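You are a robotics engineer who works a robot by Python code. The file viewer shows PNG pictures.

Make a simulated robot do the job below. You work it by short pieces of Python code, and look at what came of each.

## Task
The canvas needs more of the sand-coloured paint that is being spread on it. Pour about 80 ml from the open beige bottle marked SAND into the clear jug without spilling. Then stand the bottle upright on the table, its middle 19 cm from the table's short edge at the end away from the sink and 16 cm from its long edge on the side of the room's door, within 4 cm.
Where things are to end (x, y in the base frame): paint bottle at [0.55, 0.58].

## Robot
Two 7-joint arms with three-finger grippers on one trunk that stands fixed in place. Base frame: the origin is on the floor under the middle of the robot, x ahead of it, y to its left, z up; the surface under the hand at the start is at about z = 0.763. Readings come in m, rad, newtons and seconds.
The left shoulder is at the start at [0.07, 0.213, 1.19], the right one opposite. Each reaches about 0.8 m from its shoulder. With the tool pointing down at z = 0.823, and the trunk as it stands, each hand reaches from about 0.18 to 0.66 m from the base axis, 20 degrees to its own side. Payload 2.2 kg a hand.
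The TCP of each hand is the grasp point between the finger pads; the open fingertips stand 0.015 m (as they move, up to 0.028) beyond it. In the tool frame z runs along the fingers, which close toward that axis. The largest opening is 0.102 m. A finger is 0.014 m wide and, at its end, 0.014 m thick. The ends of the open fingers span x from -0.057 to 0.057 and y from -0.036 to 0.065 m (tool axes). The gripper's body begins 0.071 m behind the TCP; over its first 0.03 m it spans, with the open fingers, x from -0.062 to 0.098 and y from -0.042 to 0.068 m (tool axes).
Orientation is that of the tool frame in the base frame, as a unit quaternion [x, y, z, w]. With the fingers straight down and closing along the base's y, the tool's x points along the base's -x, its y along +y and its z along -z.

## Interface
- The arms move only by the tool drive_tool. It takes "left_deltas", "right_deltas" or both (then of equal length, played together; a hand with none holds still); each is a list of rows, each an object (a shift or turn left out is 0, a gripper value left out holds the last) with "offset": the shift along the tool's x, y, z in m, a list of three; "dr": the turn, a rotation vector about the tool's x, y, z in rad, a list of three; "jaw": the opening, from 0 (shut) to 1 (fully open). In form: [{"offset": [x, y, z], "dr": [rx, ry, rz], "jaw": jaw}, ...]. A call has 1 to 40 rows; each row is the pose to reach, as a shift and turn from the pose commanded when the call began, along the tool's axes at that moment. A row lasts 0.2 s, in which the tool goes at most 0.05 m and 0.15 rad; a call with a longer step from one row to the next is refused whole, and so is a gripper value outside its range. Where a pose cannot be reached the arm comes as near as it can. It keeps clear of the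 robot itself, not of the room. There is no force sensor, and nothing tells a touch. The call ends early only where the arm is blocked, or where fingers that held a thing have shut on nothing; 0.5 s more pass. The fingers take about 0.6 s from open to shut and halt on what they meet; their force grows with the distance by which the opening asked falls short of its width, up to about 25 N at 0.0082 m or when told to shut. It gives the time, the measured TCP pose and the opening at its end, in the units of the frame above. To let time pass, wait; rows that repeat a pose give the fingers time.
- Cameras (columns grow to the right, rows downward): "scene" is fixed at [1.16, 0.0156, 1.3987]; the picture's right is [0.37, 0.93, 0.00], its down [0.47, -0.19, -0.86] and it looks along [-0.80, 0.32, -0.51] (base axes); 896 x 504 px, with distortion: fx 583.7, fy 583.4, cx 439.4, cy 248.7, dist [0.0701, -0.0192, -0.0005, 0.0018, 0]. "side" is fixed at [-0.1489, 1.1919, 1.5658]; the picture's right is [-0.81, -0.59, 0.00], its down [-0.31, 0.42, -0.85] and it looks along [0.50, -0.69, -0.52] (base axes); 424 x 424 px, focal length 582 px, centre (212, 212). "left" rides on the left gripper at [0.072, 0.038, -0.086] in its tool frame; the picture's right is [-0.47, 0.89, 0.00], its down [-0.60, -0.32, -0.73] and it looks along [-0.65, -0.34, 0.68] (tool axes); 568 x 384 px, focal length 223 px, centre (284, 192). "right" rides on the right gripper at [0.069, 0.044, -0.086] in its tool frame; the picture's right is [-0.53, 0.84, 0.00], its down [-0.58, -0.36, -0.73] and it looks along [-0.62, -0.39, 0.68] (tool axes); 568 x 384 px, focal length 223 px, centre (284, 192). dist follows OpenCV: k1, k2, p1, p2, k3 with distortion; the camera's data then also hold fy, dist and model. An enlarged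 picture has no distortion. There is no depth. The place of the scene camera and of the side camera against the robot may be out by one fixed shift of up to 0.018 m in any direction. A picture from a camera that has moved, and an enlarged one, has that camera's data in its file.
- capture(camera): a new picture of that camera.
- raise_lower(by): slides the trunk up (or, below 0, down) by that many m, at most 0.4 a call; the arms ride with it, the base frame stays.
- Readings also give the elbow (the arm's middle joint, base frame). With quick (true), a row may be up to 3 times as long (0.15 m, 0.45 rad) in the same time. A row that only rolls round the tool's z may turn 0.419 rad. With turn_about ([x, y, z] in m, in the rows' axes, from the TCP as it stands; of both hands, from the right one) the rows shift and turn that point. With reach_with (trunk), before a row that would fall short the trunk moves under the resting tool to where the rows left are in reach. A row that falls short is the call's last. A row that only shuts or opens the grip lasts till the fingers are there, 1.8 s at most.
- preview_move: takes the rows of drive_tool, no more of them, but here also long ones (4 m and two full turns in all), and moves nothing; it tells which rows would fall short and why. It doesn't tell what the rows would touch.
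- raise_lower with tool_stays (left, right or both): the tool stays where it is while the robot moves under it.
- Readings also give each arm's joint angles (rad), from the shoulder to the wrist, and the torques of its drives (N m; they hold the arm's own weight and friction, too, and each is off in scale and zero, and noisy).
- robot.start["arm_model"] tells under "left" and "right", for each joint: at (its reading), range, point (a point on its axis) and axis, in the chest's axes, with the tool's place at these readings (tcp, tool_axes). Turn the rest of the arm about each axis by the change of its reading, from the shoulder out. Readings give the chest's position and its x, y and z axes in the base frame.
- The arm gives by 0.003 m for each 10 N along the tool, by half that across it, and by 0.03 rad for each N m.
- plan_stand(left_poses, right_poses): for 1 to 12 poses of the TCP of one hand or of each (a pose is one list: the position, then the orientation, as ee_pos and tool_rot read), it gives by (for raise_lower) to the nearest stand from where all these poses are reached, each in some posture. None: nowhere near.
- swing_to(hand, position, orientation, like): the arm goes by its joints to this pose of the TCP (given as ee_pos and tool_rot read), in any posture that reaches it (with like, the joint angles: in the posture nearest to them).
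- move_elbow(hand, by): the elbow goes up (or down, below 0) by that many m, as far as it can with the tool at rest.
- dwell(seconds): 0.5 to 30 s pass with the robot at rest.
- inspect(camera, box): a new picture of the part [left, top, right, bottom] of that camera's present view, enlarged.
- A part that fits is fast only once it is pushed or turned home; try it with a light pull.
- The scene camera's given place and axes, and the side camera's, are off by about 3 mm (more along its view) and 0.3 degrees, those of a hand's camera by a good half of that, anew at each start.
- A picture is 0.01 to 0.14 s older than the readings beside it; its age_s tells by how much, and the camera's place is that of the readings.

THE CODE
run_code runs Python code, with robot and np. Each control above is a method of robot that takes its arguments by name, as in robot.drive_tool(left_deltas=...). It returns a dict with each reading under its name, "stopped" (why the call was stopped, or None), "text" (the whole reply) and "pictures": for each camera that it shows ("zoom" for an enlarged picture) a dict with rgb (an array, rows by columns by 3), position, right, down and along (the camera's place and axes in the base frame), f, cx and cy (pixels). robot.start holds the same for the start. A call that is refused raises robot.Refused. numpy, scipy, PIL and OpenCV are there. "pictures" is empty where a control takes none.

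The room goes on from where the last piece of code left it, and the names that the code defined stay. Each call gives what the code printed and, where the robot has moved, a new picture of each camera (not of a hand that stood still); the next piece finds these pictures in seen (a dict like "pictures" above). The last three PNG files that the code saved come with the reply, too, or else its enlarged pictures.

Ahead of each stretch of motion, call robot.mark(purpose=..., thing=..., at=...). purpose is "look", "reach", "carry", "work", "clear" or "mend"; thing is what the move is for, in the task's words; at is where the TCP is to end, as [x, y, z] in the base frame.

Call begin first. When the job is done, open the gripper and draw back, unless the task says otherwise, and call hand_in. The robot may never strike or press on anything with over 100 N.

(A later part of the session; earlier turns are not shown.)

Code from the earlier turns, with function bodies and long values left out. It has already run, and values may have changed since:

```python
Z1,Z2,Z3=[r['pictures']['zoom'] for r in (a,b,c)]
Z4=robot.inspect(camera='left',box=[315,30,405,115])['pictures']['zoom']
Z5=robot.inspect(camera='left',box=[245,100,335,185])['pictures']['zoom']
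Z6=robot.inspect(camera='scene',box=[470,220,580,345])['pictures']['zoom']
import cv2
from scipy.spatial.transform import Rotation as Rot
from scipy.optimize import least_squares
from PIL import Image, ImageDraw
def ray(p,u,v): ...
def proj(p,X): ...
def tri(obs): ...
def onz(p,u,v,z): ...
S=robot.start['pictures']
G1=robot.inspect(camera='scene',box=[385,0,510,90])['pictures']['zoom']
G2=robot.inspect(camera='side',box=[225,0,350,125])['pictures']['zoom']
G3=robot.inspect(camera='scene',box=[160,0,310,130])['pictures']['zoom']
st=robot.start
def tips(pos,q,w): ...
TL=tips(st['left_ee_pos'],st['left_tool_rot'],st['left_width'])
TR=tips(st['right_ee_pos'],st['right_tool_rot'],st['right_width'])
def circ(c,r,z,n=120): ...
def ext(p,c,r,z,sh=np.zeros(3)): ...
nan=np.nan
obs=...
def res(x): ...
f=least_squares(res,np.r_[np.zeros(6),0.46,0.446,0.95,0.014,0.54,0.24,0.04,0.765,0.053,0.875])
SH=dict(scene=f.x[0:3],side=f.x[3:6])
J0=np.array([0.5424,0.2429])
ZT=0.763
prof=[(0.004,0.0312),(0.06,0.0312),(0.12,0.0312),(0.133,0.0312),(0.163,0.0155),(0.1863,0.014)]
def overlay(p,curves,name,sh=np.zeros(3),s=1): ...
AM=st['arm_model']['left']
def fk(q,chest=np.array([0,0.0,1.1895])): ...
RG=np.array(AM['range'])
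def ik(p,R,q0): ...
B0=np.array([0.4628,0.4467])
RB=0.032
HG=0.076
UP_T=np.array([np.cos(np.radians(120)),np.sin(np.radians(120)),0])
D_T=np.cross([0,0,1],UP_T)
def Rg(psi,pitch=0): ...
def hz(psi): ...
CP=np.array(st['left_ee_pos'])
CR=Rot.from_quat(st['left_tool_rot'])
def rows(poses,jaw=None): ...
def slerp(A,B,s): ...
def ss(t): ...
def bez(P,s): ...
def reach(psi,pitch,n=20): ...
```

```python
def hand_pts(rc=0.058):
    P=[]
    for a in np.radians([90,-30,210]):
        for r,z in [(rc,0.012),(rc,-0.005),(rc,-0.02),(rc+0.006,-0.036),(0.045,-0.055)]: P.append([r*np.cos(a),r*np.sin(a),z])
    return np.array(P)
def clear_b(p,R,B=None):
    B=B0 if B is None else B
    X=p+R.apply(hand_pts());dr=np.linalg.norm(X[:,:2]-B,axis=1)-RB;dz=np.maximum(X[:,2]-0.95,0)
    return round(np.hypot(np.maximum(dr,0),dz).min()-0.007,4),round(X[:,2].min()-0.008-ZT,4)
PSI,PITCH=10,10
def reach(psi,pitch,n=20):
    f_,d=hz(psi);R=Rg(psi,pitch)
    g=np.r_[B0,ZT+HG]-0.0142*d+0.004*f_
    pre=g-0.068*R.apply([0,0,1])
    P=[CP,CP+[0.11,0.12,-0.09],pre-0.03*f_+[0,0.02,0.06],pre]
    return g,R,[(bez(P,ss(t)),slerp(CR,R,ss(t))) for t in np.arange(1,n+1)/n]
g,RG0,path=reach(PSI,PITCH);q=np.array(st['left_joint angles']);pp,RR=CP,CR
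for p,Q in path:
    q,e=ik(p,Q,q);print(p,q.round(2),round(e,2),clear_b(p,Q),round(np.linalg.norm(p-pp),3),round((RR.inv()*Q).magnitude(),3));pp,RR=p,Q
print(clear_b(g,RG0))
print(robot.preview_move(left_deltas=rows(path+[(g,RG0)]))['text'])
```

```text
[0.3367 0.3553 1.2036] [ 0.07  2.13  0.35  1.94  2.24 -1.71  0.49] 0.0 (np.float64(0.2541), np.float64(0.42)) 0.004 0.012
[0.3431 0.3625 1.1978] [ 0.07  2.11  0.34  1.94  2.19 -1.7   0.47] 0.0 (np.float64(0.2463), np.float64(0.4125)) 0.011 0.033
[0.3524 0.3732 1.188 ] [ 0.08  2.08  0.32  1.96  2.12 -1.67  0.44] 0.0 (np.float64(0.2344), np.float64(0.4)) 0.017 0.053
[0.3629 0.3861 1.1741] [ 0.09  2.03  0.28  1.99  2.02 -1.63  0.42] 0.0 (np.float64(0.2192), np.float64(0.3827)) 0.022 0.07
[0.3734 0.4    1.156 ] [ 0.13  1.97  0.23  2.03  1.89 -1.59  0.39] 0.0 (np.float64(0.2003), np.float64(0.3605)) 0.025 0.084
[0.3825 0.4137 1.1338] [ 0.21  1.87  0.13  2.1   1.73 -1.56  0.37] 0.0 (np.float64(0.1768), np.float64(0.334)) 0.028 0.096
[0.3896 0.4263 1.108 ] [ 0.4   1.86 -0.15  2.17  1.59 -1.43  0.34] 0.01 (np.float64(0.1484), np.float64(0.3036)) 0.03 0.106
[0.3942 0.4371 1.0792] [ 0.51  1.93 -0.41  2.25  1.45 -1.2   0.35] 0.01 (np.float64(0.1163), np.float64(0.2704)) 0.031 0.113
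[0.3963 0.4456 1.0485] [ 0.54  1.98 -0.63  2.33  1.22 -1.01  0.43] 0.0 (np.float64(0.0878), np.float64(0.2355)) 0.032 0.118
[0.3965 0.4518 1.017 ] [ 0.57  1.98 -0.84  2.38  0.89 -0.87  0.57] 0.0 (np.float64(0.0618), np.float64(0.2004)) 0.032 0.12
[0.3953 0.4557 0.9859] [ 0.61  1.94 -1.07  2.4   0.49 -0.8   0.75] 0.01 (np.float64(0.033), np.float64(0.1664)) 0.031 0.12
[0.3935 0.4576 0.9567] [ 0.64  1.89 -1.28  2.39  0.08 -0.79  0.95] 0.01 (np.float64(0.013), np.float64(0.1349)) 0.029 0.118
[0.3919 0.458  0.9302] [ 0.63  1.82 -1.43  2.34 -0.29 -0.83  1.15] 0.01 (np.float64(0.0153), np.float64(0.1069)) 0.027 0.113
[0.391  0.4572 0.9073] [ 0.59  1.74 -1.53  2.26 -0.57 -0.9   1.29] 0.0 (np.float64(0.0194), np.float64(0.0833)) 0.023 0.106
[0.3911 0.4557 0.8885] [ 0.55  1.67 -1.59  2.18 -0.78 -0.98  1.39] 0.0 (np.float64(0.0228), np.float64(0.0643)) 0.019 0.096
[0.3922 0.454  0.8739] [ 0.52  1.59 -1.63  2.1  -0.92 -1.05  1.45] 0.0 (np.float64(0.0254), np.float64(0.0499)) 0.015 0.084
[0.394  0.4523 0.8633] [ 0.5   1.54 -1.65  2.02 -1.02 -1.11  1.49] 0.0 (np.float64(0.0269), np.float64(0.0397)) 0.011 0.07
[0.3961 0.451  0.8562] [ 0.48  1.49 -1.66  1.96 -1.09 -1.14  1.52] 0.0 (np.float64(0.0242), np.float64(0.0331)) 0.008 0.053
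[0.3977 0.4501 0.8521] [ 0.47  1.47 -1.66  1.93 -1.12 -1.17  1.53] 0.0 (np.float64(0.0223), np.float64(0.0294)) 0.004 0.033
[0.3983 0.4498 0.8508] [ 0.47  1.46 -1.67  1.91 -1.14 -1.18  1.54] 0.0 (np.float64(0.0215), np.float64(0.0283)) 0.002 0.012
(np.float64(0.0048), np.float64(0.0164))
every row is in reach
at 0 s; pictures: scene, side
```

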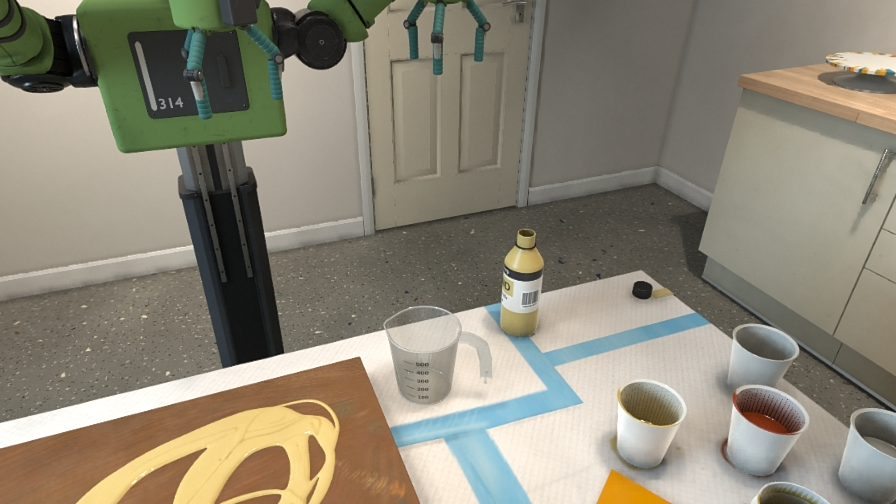

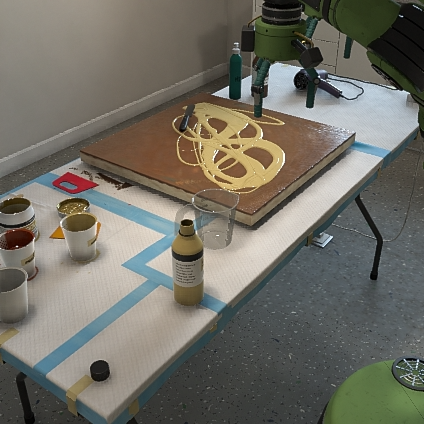

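```python
LOG=[]
def go(poses,jaw=None,show=True):
    global CP,CR
    r=robot.drive_tool(left_deltas=rows(poses,jaw))
    CP,CR=poses[-1]
    LOG.append(r)
    if show or r['stopped']:
        print(r['text']);print('err',np.array(r['left_ee_pos'])-CP,(Rot.from_quat(r['left_tool_rot'])*CR.inv()).as_rotvec())
    return r
robot.mark(purpose='reach',thing='paint bottle marked SAND',at=[float(x) for x in g])
r=go(path,1.0)
print(r['pictures'].keys())
```

```text
t: 4.4
left_ee_pos: [0.3982, 0.448, 0.8529]
left_tool_rot: [0.323, 0.696, 0.368, 0.526]
left_width: 0.1001
left_joint angles: [0.559, 1.463, -1.756, 1.929, -1.122, -1.182, 1.531]
left_joint torques: [2.91, 9.27, 3.66, 2.21, -0.8, -1.27, -0.2]
left_elbow: [0.0991, 0.5096, 1.1357]
right_ee_pos: [0.4118, 0.0391, 1.2016]
right_tool_rot: [-0.001, 1.0, 0.0, 0.0]
right_width: 0.0995
right_joint angles: [2.061, 0.113, -1.442, 1.403, -1.107, 1.815, -1.761]
right_joint torques: [13.16, 2.6, 6.51, -2.05, 0.05, -0.18, -0.01]
right_elbow: [0.3332, -0.2191, 1.3409]
left joints allow a turn about the tool's z of: [4.538, -1.396]
trunk travel left (down, up): [-0.728, 0.212]
chest position: [-0.0, 0.0013, 1.1905]
chest axes: [[1.0, 0.0, -0.0001], [0.0, 1.0, -0.0001], [0.0001, 0.0001, 1.0]]
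err [-0.0001 -0.0018  0.0021] [-0.0027  0.0025  0.0018]
dict_keys([])
at 4 s; pictures: scene, left, side
```

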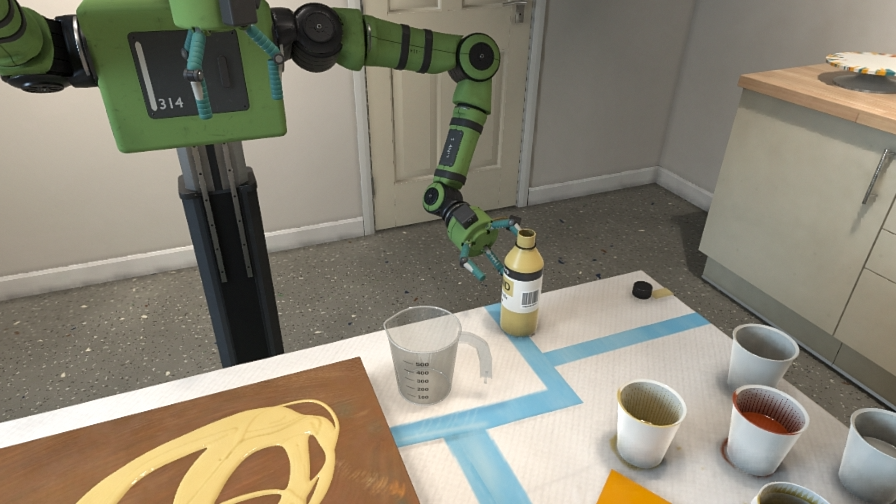

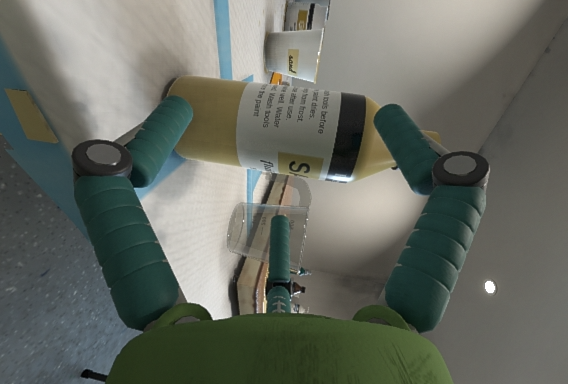

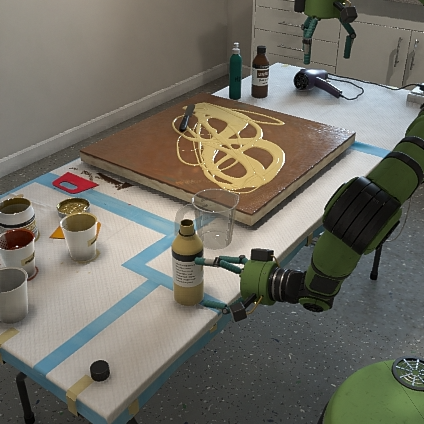

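```python
rr=robot.inspect(camera='left',box=[150,50,460,260]);L1=rr['pictures']['zoom']
print(rr['text'][:400])
prof=[(0.004,0.032),(0.06,0.032),(0.133,0.032),(0.163,0.0155),(0.1863,0.014)]
def fing(p,R,rc,zt=0.015):
    t=np.linspace(0,2*np.pi,80)
    return [p+R.apply(np.c_[rc*np.cos(a)+0.007*np.cos(t),rc*np.sin(a)+0.007*np.sin(t),np.full(80,zt)]) for a in np.radians([90,-30,210])]
mp,mR=np.array(r['left_ee_pos']),Rot.from_quat(r['left_tool_rot'])
cv=[circ(B0,r_,ZT+h,300) for h,r_ in prof]+fing(mp,mR,0.057)+[circ(J0,0.0399,0.7648),circ(J0,0.0544,0.8767)]
overlay(L1,cv,'o1.png',s=2)
L2=robot.inspect(camera='scene',box=[440,200,570,345])['pictures']['zoom'];overlay(L2,cv,'o2.png',SH['scene'],2)
L3=robot.inspect(camera='side',box=[150,205,280,335])['pictures']['zoom'];overlay(L3,cv,'o3.png',SH['side'],2)
```

```text
1.83 times; it has an f, cx and cy of its own
at 4 s; pictures: o1.png, o2.png, o3.png
```

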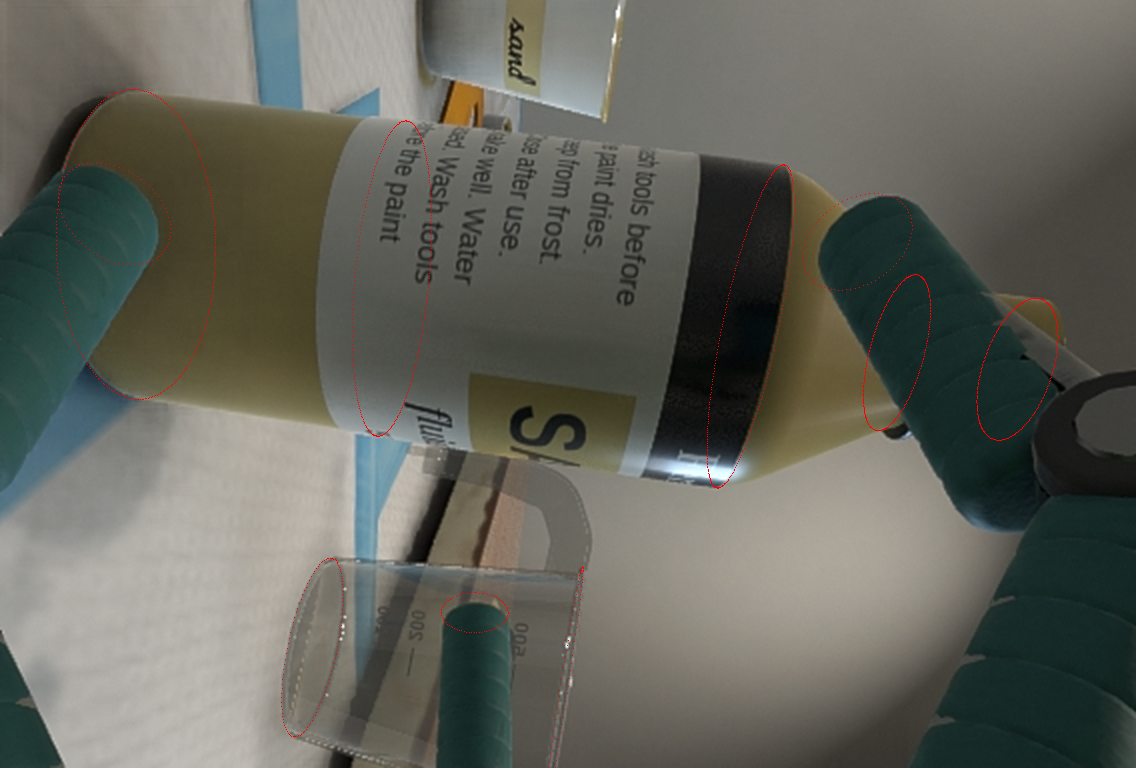

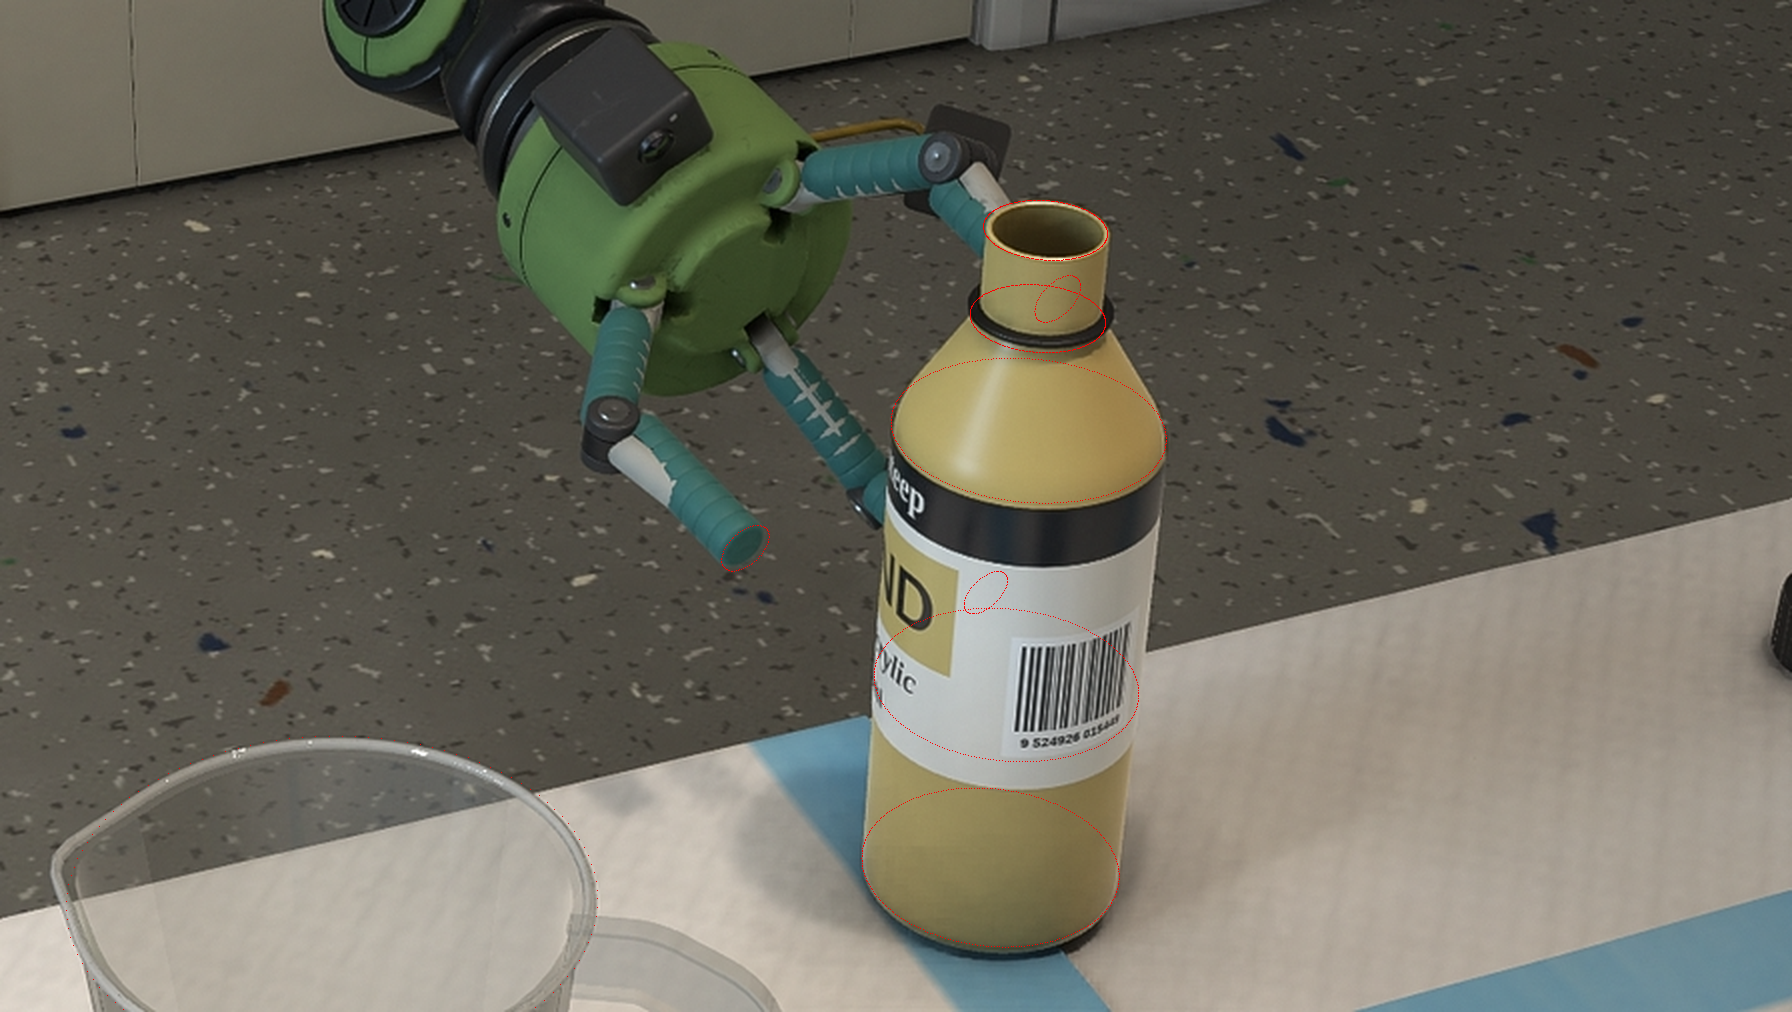

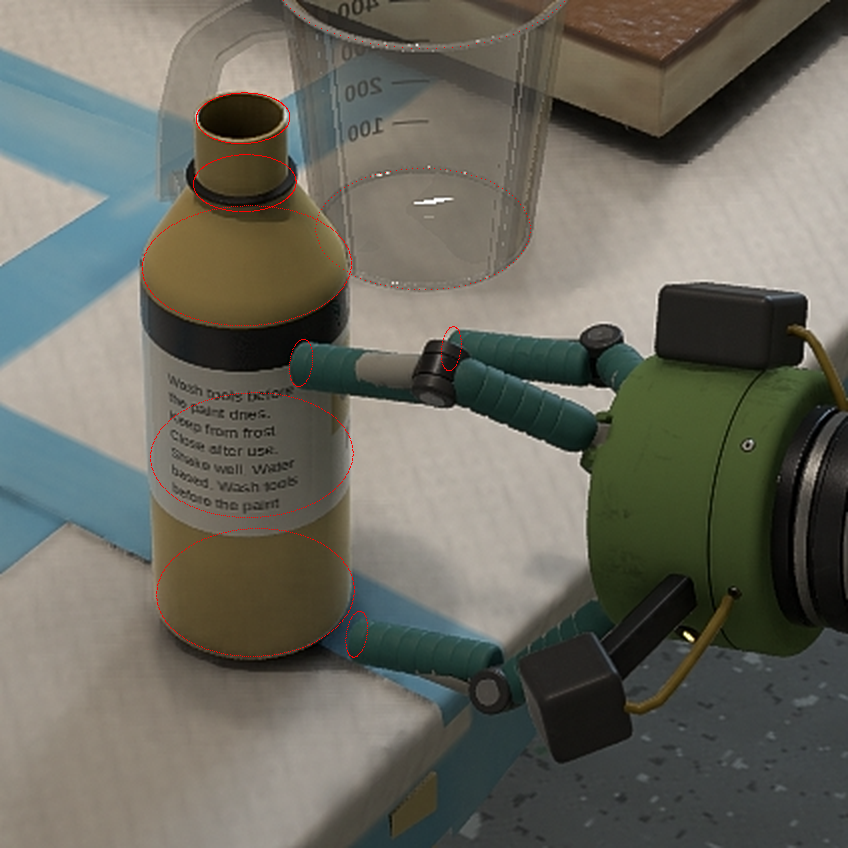

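```python
F_,D_=hz(PSI)
g=np.r_[B0,ZT+HG]-0.0142*D_+0.007*F_
gc=g+np.array([0,0.0012,-0.001])
p0=CP.copy()
r=go([(p0+(gc-p0)*ss(t),RG0) for t in np.arange(1,8)/7])
off=(np.r_[B0,0]-np.array(r['left_ee_pos']))@D_;print('lateral',off)
if abs(off-0.0135)<0.003:
    r=go([(gc,RG0)],0.0)
```

```text
t: 6.1
left_ee_pos: [0.4676, 0.4627, 0.8406]
left_tool_rot: [0.322, 0.696, 0.368, 0.526]
left_width: 0.1001
left_joint angles: [0.63, 1.34, -1.669, 1.714, -1.063, -1.009, 1.55]
left_joint torques: [5.81, 8.69, 5.14, 1.69, -0.55, -1.09, -0.19]
left_elbow: [0.1221, 0.5005, 1.1097]
right_ee_pos: [0.4117, 0.0389, 1.2016]
right_tool_rot: [-0.001, 1.0, 0.0, 0.0]
right_width: 0.0995
right_joint angles: [2.061, 0.113, -1.442, 1.403, -1.107, 1.815, -1.761]
right_joint torques: [13.16, 3.68, 6.88, -2.34, -0.03, -0.18, -0.01]
right_elbow: [0.3332, -0.2191, 1.3409]
left joints allow a turn about the tool's z of: [4.538, -1.396]
trunk travel left (down, up): [-0.728, 0.212]
chest position: [-0.0, 0.0012, 1.1905]
chest axes: [[1.0, 0.0, 0.0], [0.0, 1.0, 0.0], [0.0, 0.0, 1.0]]
err [ 0.0004 -0.0004  0.0026] [-0.0037  0.0017  0.0032]
lateral 0.014923412795394072
t: 7.3
left_ee_pos: [0.4678, 0.4626, 0.8407]
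left_tool_rot: [0.322, 0.694, 0.37, 0.527]
left_width: 0.085
left_joint angles: [0.628, 1.339, -1.667, 1.709, -1.066, -1.012, 1.552]
left_joint torques: [3.99, 8.39, 4.03, 1.64, -0.49, -0.93, -0.06]
left_elbow: [0.1221, 0.5005, 1.1097]
right_ee_pos: [0.4114, 0.0388, 1.2016]
right_tool_rot: [-0.001, 1.0, 0.0, 0.0]
right_width: 0.0995
right_joint angles: [2.061, 0.113, -1.443, 1.403, -1.107, 1.815, -1.761]
right_joint torques: [13.07, 3.25, 6.34, -1.95, 0.02, -0.15, -0.01]
right_elbow: [0.3332, -0.2191, 1.3409]
left joints allow a turn about the tool's z of: [4.538, -1.396]
trunk travel left (down, up): [-0.728, 0.212]
chest position: [-0.0003, 0.001, 1.1905]
chest axes: [[1.0, 0.0, 0.0002], [0.0, 1.0, 0.0002], [-0.0002, -0.0002, 1.0]]
err [ 0.0006 -0.0005  0.0027] [-0.0001 -0.0031  0.0033]
at 7 s; pictures: scene, left, side
```

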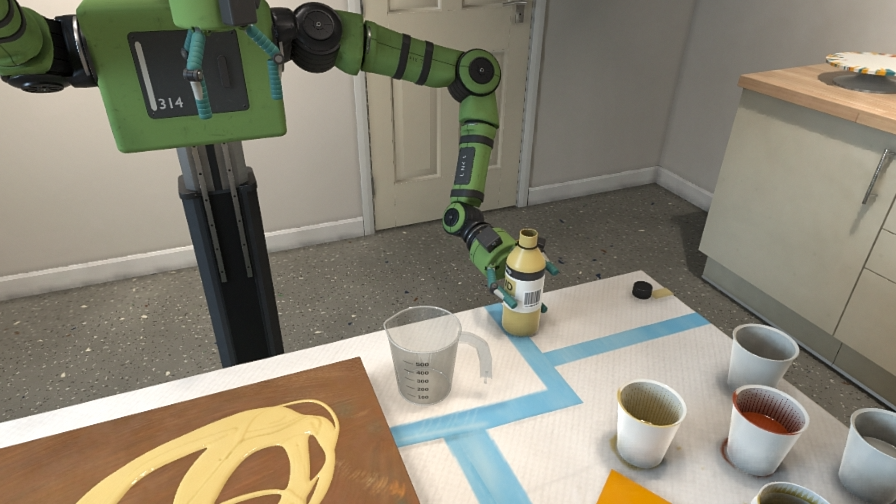

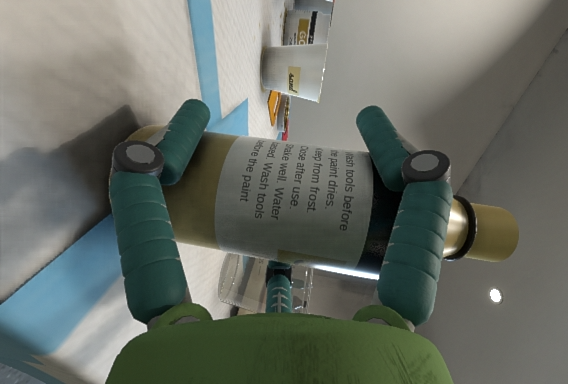

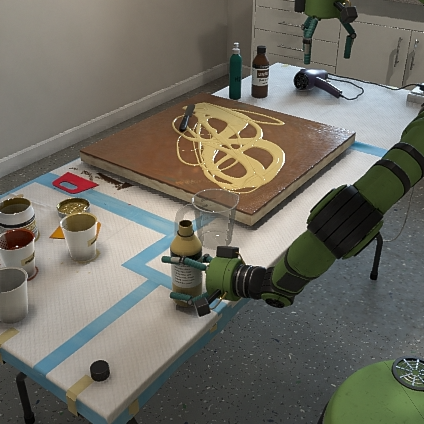

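```python
mp,mR=np.array(r['left_ee_pos']),Rot.from_quat(r['left_tool_rot']);GR=r
B1=B0-0.0035*D_[:2]
L1=robot.inspect(camera='left',box=[100,60,540,330])['pictures']['zoom']
cv=[circ(B1,r_,ZT+h,300) for h,r_ in prof]
overlay(L1,cv,'o1.png',s=2)
L2=robot.inspect(camera='scene',box=[460,220,590,345])['pictures']['zoom'];overlay(L2,cv,'o2.png',SH['scene'],2)
# interior voxels
hs=np.arange(0.002,0.1863,0.001)+0.0005;ri=np.interp(hs,[0,0.135,0.166,0.19],[0.031,0.031,0.013,0.013])
xs=np.arange(-0.031,0.031,0.0005)+0.00025
W=2*np.sqrt(np.maximum(ri[:,None]**2-xs[None]**2,0))*0.001*0.0005*1e6
def vol(th,head=0):
    t=np.radians(th);z=(hs[:,None]-0.1863)*np.cos(t)-(xs[None]-0.013)*np.sin(t);return W[z<head].sum()
print(W.sum())
for th in range(30,112,5): print(th,[round(vol(th,h)) for h in (0,0.002,0.004,0.006,0.008)])
# jug marks
def onjug(p,u,v,sh):
    o,d=ray(p,u,v);o=o+sh
    t=np.linspace(0.3,1.6,26000);X=o+t[:,None]*d;rr=np.linalg.norm(X[:,:2]-J0,axis=1)-(0.0395+(X[:,2]-0.7648)*(0.0525-0.0395)/0.112)
    i=np.argmax(rr<0);return X[i]
for u,v in [(344,429),(341,396),(338,361),(335,327),(333,291)]: print(onjug(Z3,u,v,SH['scene'])-[0,0,ZT])
```

```text
462.54798224003656
30 [458, 459, 460, 461, 462]
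35 [457, 459, 460, 461, 462]
40 [456, 458, 459, 460, 461]
45 [455, 457, 458, 459, 460]
50 [452, 455, 457, 458, 460]
55 [445, 449, 453, 456, 459]
60 [435, 441, 446, 450, 455]
65 [419, 427, 434, 440, 446]
70 [395, 405, 414, 423, 431]
75 [353, 368, 381, 394, 406]
80 [279, 298, 317, 335, 353]
85 [191, 211, 230, 250, 270]
90 [105, 123, 142, 161, 181]
95 [35, 49, 64, 80, 97]
100 [8, 13, 20, 29, 39]
105 [1, 3, 6, 10, 16]
110 [0, 0, 1, 3, 6]
[0.5745 0.2165 0.0198]
[0.5761 0.2152 0.037 ]
[0.5777 0.214  0.0549]
[0.5793 0.2128 0.0718]
[0.5811 0.2118 0.0893]
at 7 s; pictures: o1.png, o2.png
```

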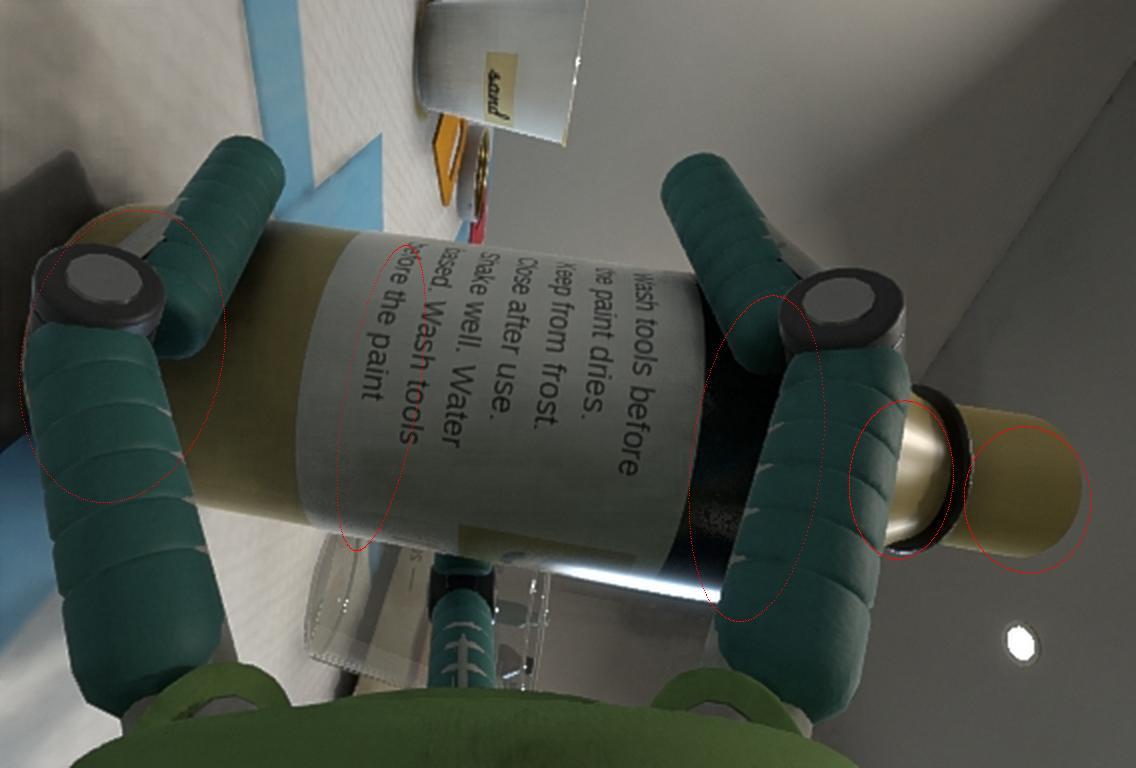

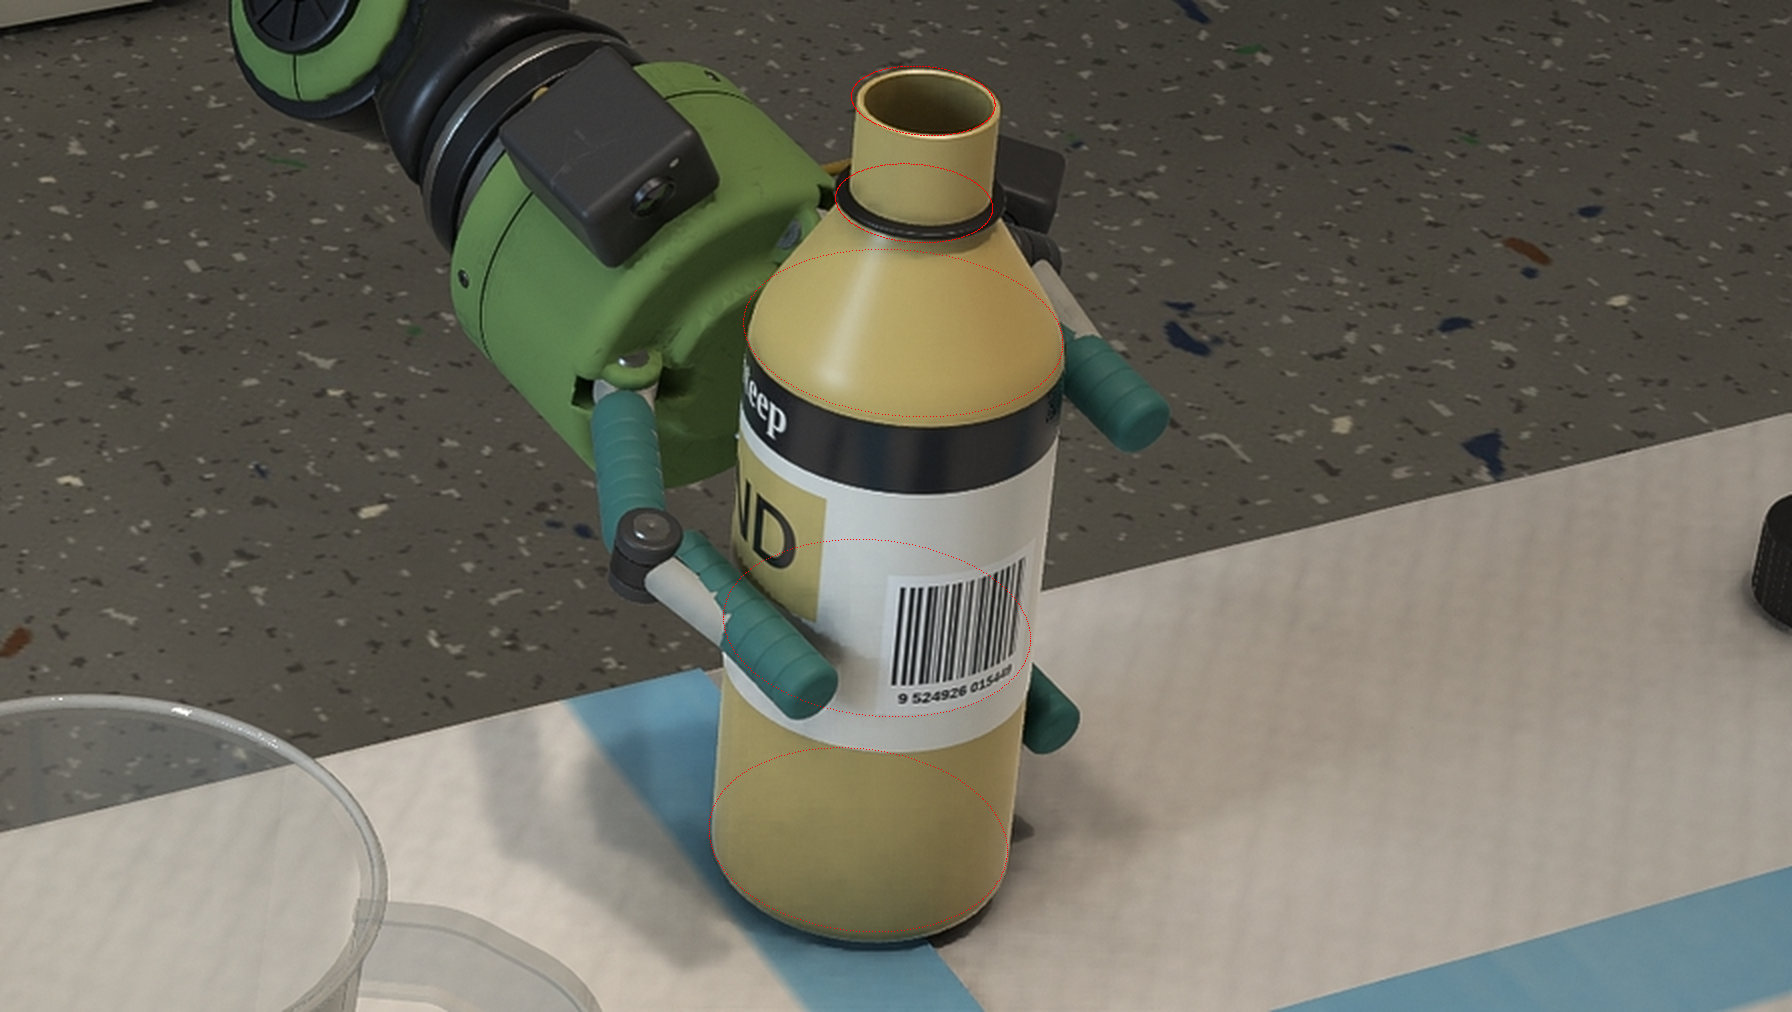

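```python
B1=B0-0.004*D_[:2]+0.0012*F_[:2]
BASE_T=mR.inv().apply(np.r_[B1,ZT]-mp)          # bottle base in tool frame
AX_T=mR.inv().apply([0,0,1]);DD_T=mR.inv().apply(D_);FF_T=mR.inv().apply(F_)
LIP_T=BASE_T+0.1863*AX_T+0.0135*DD_T
def Rt(th): return Rot.from_rotvec(F_*np.radians(th))*RG0
def pour_pose(th):
    lip=np.r_[J0,np.interp(th,[50,60,70,80,90,100],[0.952,0.938,0.926,0.917,0.910,0.906])]-0.015*D_
    return lip-Rt(th).apply(LIP_T),Rt(th)
def bottle_curves(p,R,pr=prof,n=120):
    t=np.linspace(0,2*np.pi,n)[:,None]
    return [p+R.apply(BASE_T+h*AX_T+r_*(np.cos(t)*DD_T+np.sin(t)*FF_T)) for h,r_ in pr]
hd=np.array([np.cos(np.radians(55)),np.sin(np.radians(55))])
JP=np.vstack([circ(J0,0.0544,0.8775)]+[np.r_[J0+hd*a,z][None] for a,z in [(0.06,0.878),(0.07,0.878),(0.085,0.872),(0.1,0.855),(0.1,0.82)]])
from scipy.spatial.distance import cdist
dense=[(h,np.interp(h,[0,0.135,0.166,0.19],[0.032,0.032,0.015,0.014])) for h in np.linspace(0,0.1863,60)]
def clr(p,R):
    X=np.vstack(bottle_curves(p,R,dense,60));H=p+R.apply(hand_pts(0.05))
    return round(cdist(X,JP).min(),3),round(cdist(H,JP).min()-0.008,3),round(X[:,2].min()-ZT,3)
pe,_=pour_pose(70);N=24;p0=CP.copy()
carry=[]
for t in np.arange(1,N+1)/N:
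    th=70*ss((t-0.14)/0.86);p=bez([p0,p0+[0,0,0.055],pe-0.04*D_-0.02*F_,pe],ss(t/0.68));carry.append((p,Rt(th)))
    print(round(th),p,clr(p,Rt(th)),round((p+Rt(th).apply(LIP_T)-np.r_[J0,0])@D_,3))
for th in (75,80,85,90,95,100): print(th,clr(*pour_pose(th)))
print(robot.preview_move(left_deltas=rows(carry+[pour_pose(t) for t in (80,90,100)]))['text'])
JB=[372,335,478,410]
REF=robot.inspect(camera='scene',box=JB)['pictures']['zoom'];print({x:y for x,y in REF.items() if x!='rgb'})
Image.fromarray(REF['rgb']).resize((1792,1012),Image.LANCZOS).save('o1.png')
```

```text
0 [0.4672 0.4631 0.8398] (np.float64(0.137), np.float64(0.125), np.float64(-0.001)) -0.206
0 [0.4674 0.4628 0.8446] (np.float64(0.136), np.float64(0.124), np.float64(0.004)) -0.205
0 [0.468  0.4617 0.8518] (np.float64(0.135), np.float64(0.121), np.float64(0.011)) -0.204
0 [0.4693 0.4593 0.8605] (np.float64(0.132), np.float64(0.116), np.float64(0.02)) -0.201
1 [0.4717 0.455  0.8697] (np.float64(0.127), np.float64(0.111), np.float64(0.028)) -0.194
3 [0.4754 0.4487 0.8788] (np.float64(0.12), np.float64(0.103), np.float64(0.036)) -0.184
6 [0.4802 0.4404 0.8872] (np.float64(0.111), np.float64(0.094), np.float64(0.043)) -0.17
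9 [0.486  0.4304 0.8945] (np.float64(0.101), np.float64(0.084), np.float64(0.048)) -0.153
13 [0.4926 0.4195 0.9003] (np.float64(0.089), np.float64(0.073), np.float64(0.052)) -0.135
17 [0.4995 0.4083 0.9048] (np.float64(0.077), np.float64(0.062), np.float64(0.055)) -0.115
22 [0.5063 0.3975 0.908 ] (np.float64(0.066), np.float64(0.051), np.float64(0.057)) -0.096
27 [0.5126 0.3878 0.91  ] (np.float64(0.056), np.float64(0.042), np.float64(0.058)) -0.078
32 [0.518  0.3797 0.9111] (np.float64(0.047), np.float64(0.034), np.float64(0.059)) -0.061
37 [0.5223 0.3736 0.9116] (np.float64(0.04), np.float64(0.028), np.float64(0.061)) -0.048
42 [0.5253 0.3695 0.9117] (np.float64(0.035), np.float64(0.025), np.float64(0.062)) -0.037
47 [0.5267 0.3676 0.9117] (np.float64(0.031), np.float64(0.025), np.float64(0.064)) -0.03
51 [0.5268 0.3675 0.9117] (np.float64(0.028), np.float64(0.028), np.float64(0.067)) -0.025
56 [0.5268 0.3675 0.9117] (np.float64(0.025), np.float64(0.032), np.float64(0.07)) -0.022
60 [0.5268 0.3675 0.9117] (np.float64(0.023), np.float64(0.035), np.float64(0.073)) -0.019
63 [0.5268 0.3675 0.9117] (np.float64(0.02), np.float64(0.038), np.float64(0.076)) -0.017
66 [0.5268 0.3675 0.9117] (np.float64(0.017), np.float64(0.041), np.float64(0.078)) -0.016
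68 [0.5268 0.3675 0.9117] (np.float64(0.015), np.float64(0.043), np.float64(0.08)) -0.016
70 [0.5268 0.3675 0.9117] (np.float64(0.014), np.float64(0.044), np.float64(0.082)) -0.015
70 [0.5268 0.3675 0.9117] (np.float64(0.014), np.float64(0.045), np.float64(0.082)) -0.015
75 (np.float64(0.014), np.float64(0.049), np.float64(0.093))
80 (np.float64(0.015), np.float64(0.052), np.float64(0.104))
85 (np.float64(0.017), np.float64(0.056), np.float64(0.116))
90 (np.float64(0.018), np.float64(0.059), np.float64(0.129))
95 (np.float64(0.021), np.float64(0.061), np.float64(0.131))
100 (np.float64(0.023), np.float64(0.064), np.float64(0.134))
every row is in reach
{'position': array([1.16  , 0.0156, 1.3987]), 'right': array([0.3698, 0.9291, 0.    ]), 'down': array([ 0.4748, -0.189 , -0.8595]), 'along': array([-0.7986,  0.3179, -0.5111]), 'f': 3965.0, 'cx': 545.9, 'cy': -585.7, 'age_s': 0.047}
at 7 s; pictures: scene, side, o1.png
```

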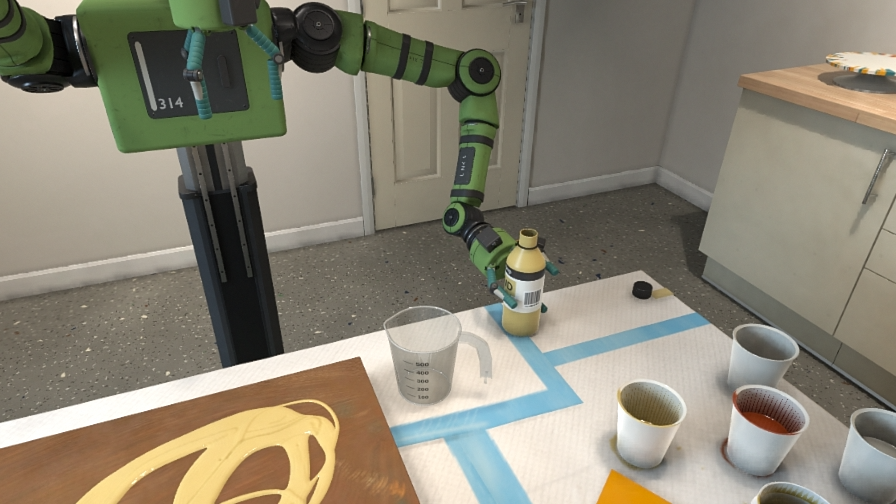

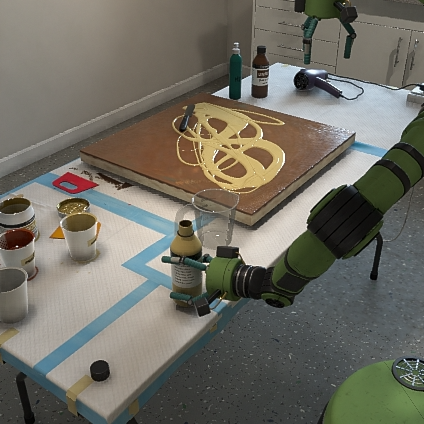

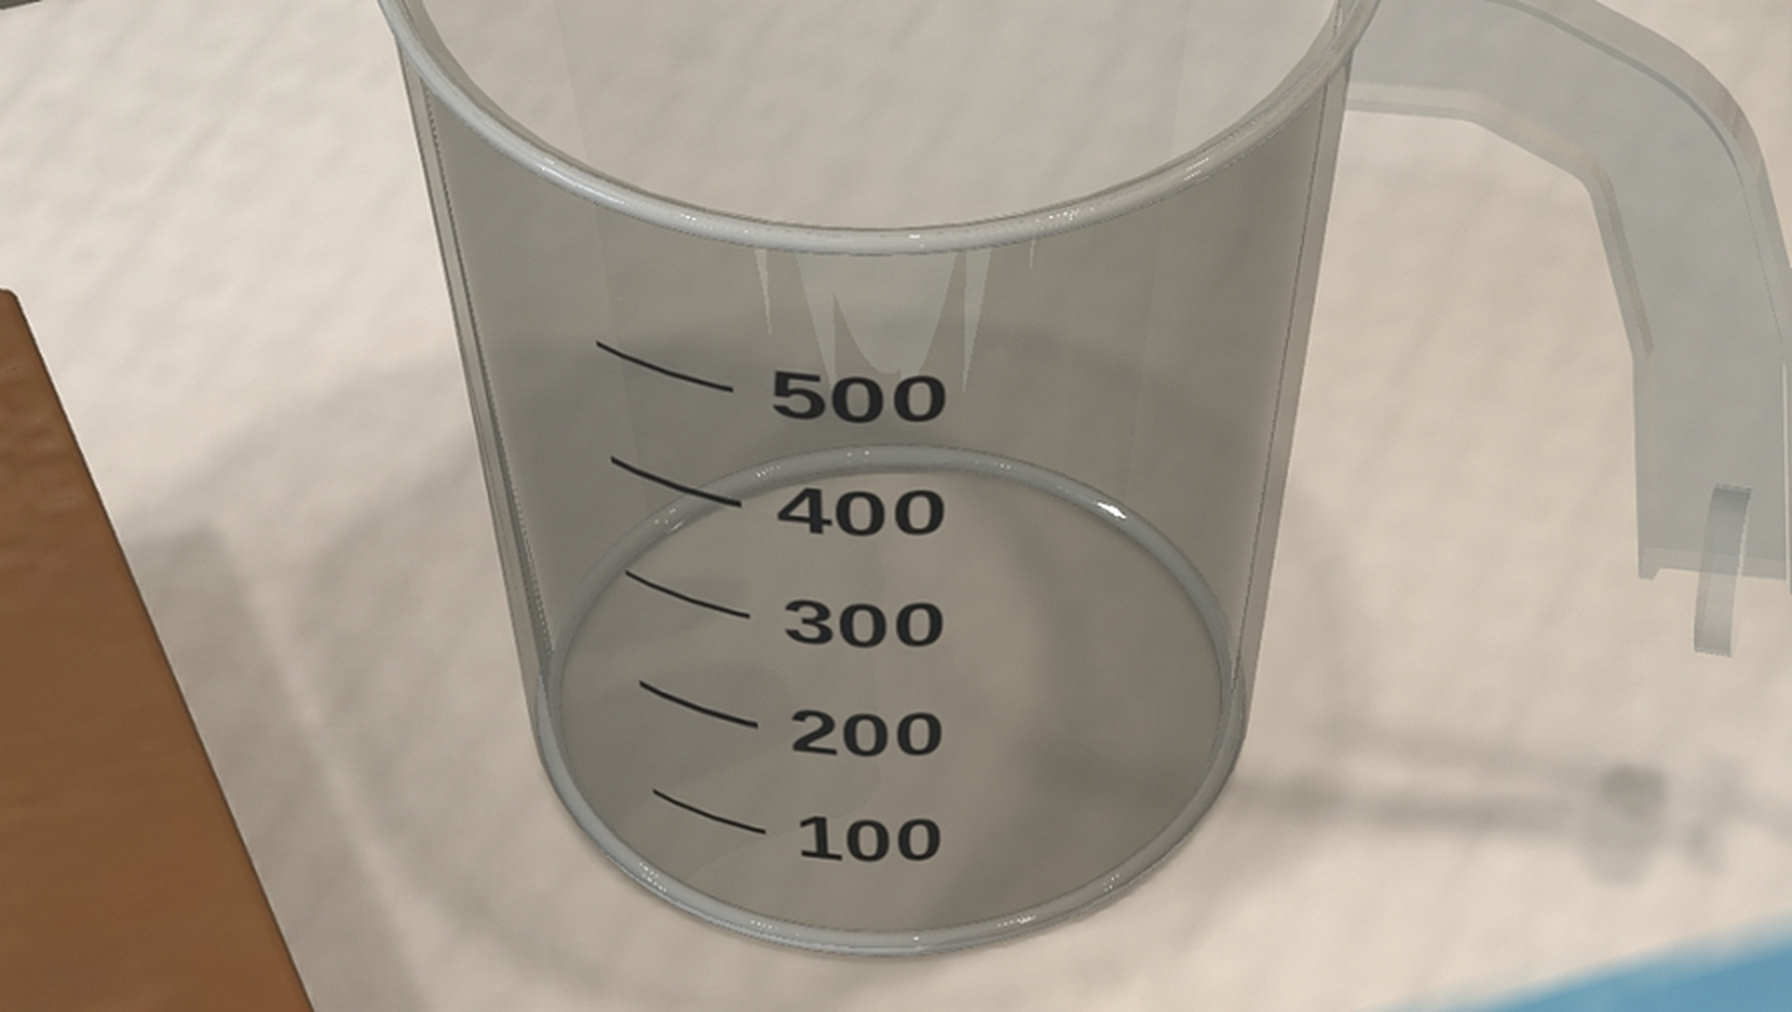

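```python
def tang(p,u,v,sh,c):
    o,d=ray(p,u,v);o=o+sh;t=((c-o[:2])@d[:2])/(d[:2]@d[:2]);X=o+t*d;return np.linalg.norm(X[:2]-c),X[2]-ZT
for n,pts in dict(outer=[(412,100),(1343,100),(533,720),(1246,720)],inner=[(430,100),(1322,100),(550,660),(1233,660)]).items():
    print(n,[np.round(tang(REF,u/2,v/2,SH['scene'],J0),4) for u,v in pts])
for u,v in [(765,832),(757,725),(749,616),(741,504),(732,390)]: print(onjug(REF,u/2,v/2,SH['scene'])-[0,0,ZT])
print(ext(REF,J0,0.0399,0.7648,SH['scene'])*2)
print(seen['scene']['rgb'][430,260],REF['rgb'][330,540],REF['rgb'][330,330],REF['rgb'][150,540])
```

```text
outer [array([0.0503, 0.0922]), array([0.0491, 0.0893]), array([0.0407, 0.0014]), array([ 0.0396, -0.0014])]
inner [array([0.0484, 0.0919]), array([0.0468, 0.0891]), array([0.0385, 0.0101]), array([0.038 , 0.0076])]
[0.5744 0.2164 0.0197]
[0.5761 0.2152 0.0373]
[0.5778 0.2141 0.0546]
[0.5795 0.2131 0.072 ]
[0.5812 0.2119 0.0893]
[ 540.0744 1249.3206  449.3815  955.3917]
[247 214 137] [126 119 108] [130 125 114] [137 131 118]
at 7 s; pictures: none, as the robot has not moved
```

```python
H0=0.003
def rin(h): return 0.0378+0.108*h
def jvol(h): a,b=rin(H0),rin(h);return np.pi*(h-H0)*(a*a+a*b+b*b)/3*1e6
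HH=np.arange(-0.01,0.05,0.001);COLS=np.arange(330,566,4)
def far_tab(p):
    T=[]
    for h in HH:
        uv=proj(p,circ(J0,rin(h),ZT+h,720)-SH['scene']);m=uv[:,1]<uv[:,1].mean();o=np.argsort(uv[m,0]);T.append(np.interp(COLS,uv[m,0][o],uv[m,1][o]))
    return np.array(T)
FT=far_tab(REF)
def ymask(p):
    im=cv2.GaussianBlur(p['rgb'],(3,3),0).astype(float);return ((im[...,0]-im[...,2])/(im[...,0]+1)>0.26)&(im[...,0]>70)
def level(p):
    m=ymask(p);n=int(m[130:480,270:625].sum());hs_=[]
    for j,c in enumerate(COLS):
        k=np.nonzero(m[130:480,c])[0]
        if len(k)>20: hs_.append(np.interp(-(k[0]+130),-FT[:,j],HH))
    h=float(np.median(hs_)) if len(hs_)>20 else H0
    return n,round(h,4),round(max(jvol(h),0),1)
print(level(REF))
robot.mark(purpose='carry',thing='paint bottle marked SAND, to the clear jug',at=[float(x) for x in pe])
r=go(carry);TH=70
M=robot.inspect(camera='scene',box=[370,240,560,410])['pictures']['zoom']
P=robot.inspect(camera='scene',box=JB)['pictures']['zoom'];print(level(P))
mp_,mR_=np.array(r['left_ee_pos']),Rot.from_quat(r['left_tool_rot'])
overlay(M,bottle_curves(mp_,mR_),'o1.png',SH['scene'],2)
```

```text
(0, 0.003, 0.0)
t: 12.6
left_ee_pos: [0.5277, 0.3692, 0.9124]
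left_tool_rot: [0.6, 0.413, 0.661, 0.18]
left_width: 0.0849
left_joint angles: [0.918, 1.134, -1.751, 1.932, -0.684, -1.353, -0.12]
left_joint torques: [9.18, 5.54, 6.99, 3.3, -1.65, -1.16, -0.19]
left_elbow: [0.187, 0.4746, 1.0968]
right_ee_pos: [0.412, 0.0392, 1.2014]
right_tool_rot: [-0.001, 1.0, 0.0, 0.0]
right_width: 0.0995
right_joint angles: [2.061, 0.113, -1.442, 1.403, -1.107, 1.815, -1.761]
right_joint torques: [12.81, 3.45, 6.36, -2.03, -0.03, -0.16, -0.04]
right_elbow: [0.3332, -0.2191, 1.3409]
left joints allow a turn about the tool's z of: [3.142, -3.316]
trunk travel left (down, up): [-0.728, 0.212]
chest position: [0.0002, 0.0014, 1.1904]
chest axes: [[1.0, 0.0, -0.0003], [0.0, 1.0, -0.0002], [0.0003, 0.0002, 1.0]]
err [0.0009 0.0017 0.0007] [-0.0015  0.0014 -0.0017]
(0, 0.003, 0.0)
at 13 s; pictures: scene, left, side, o1.png
```

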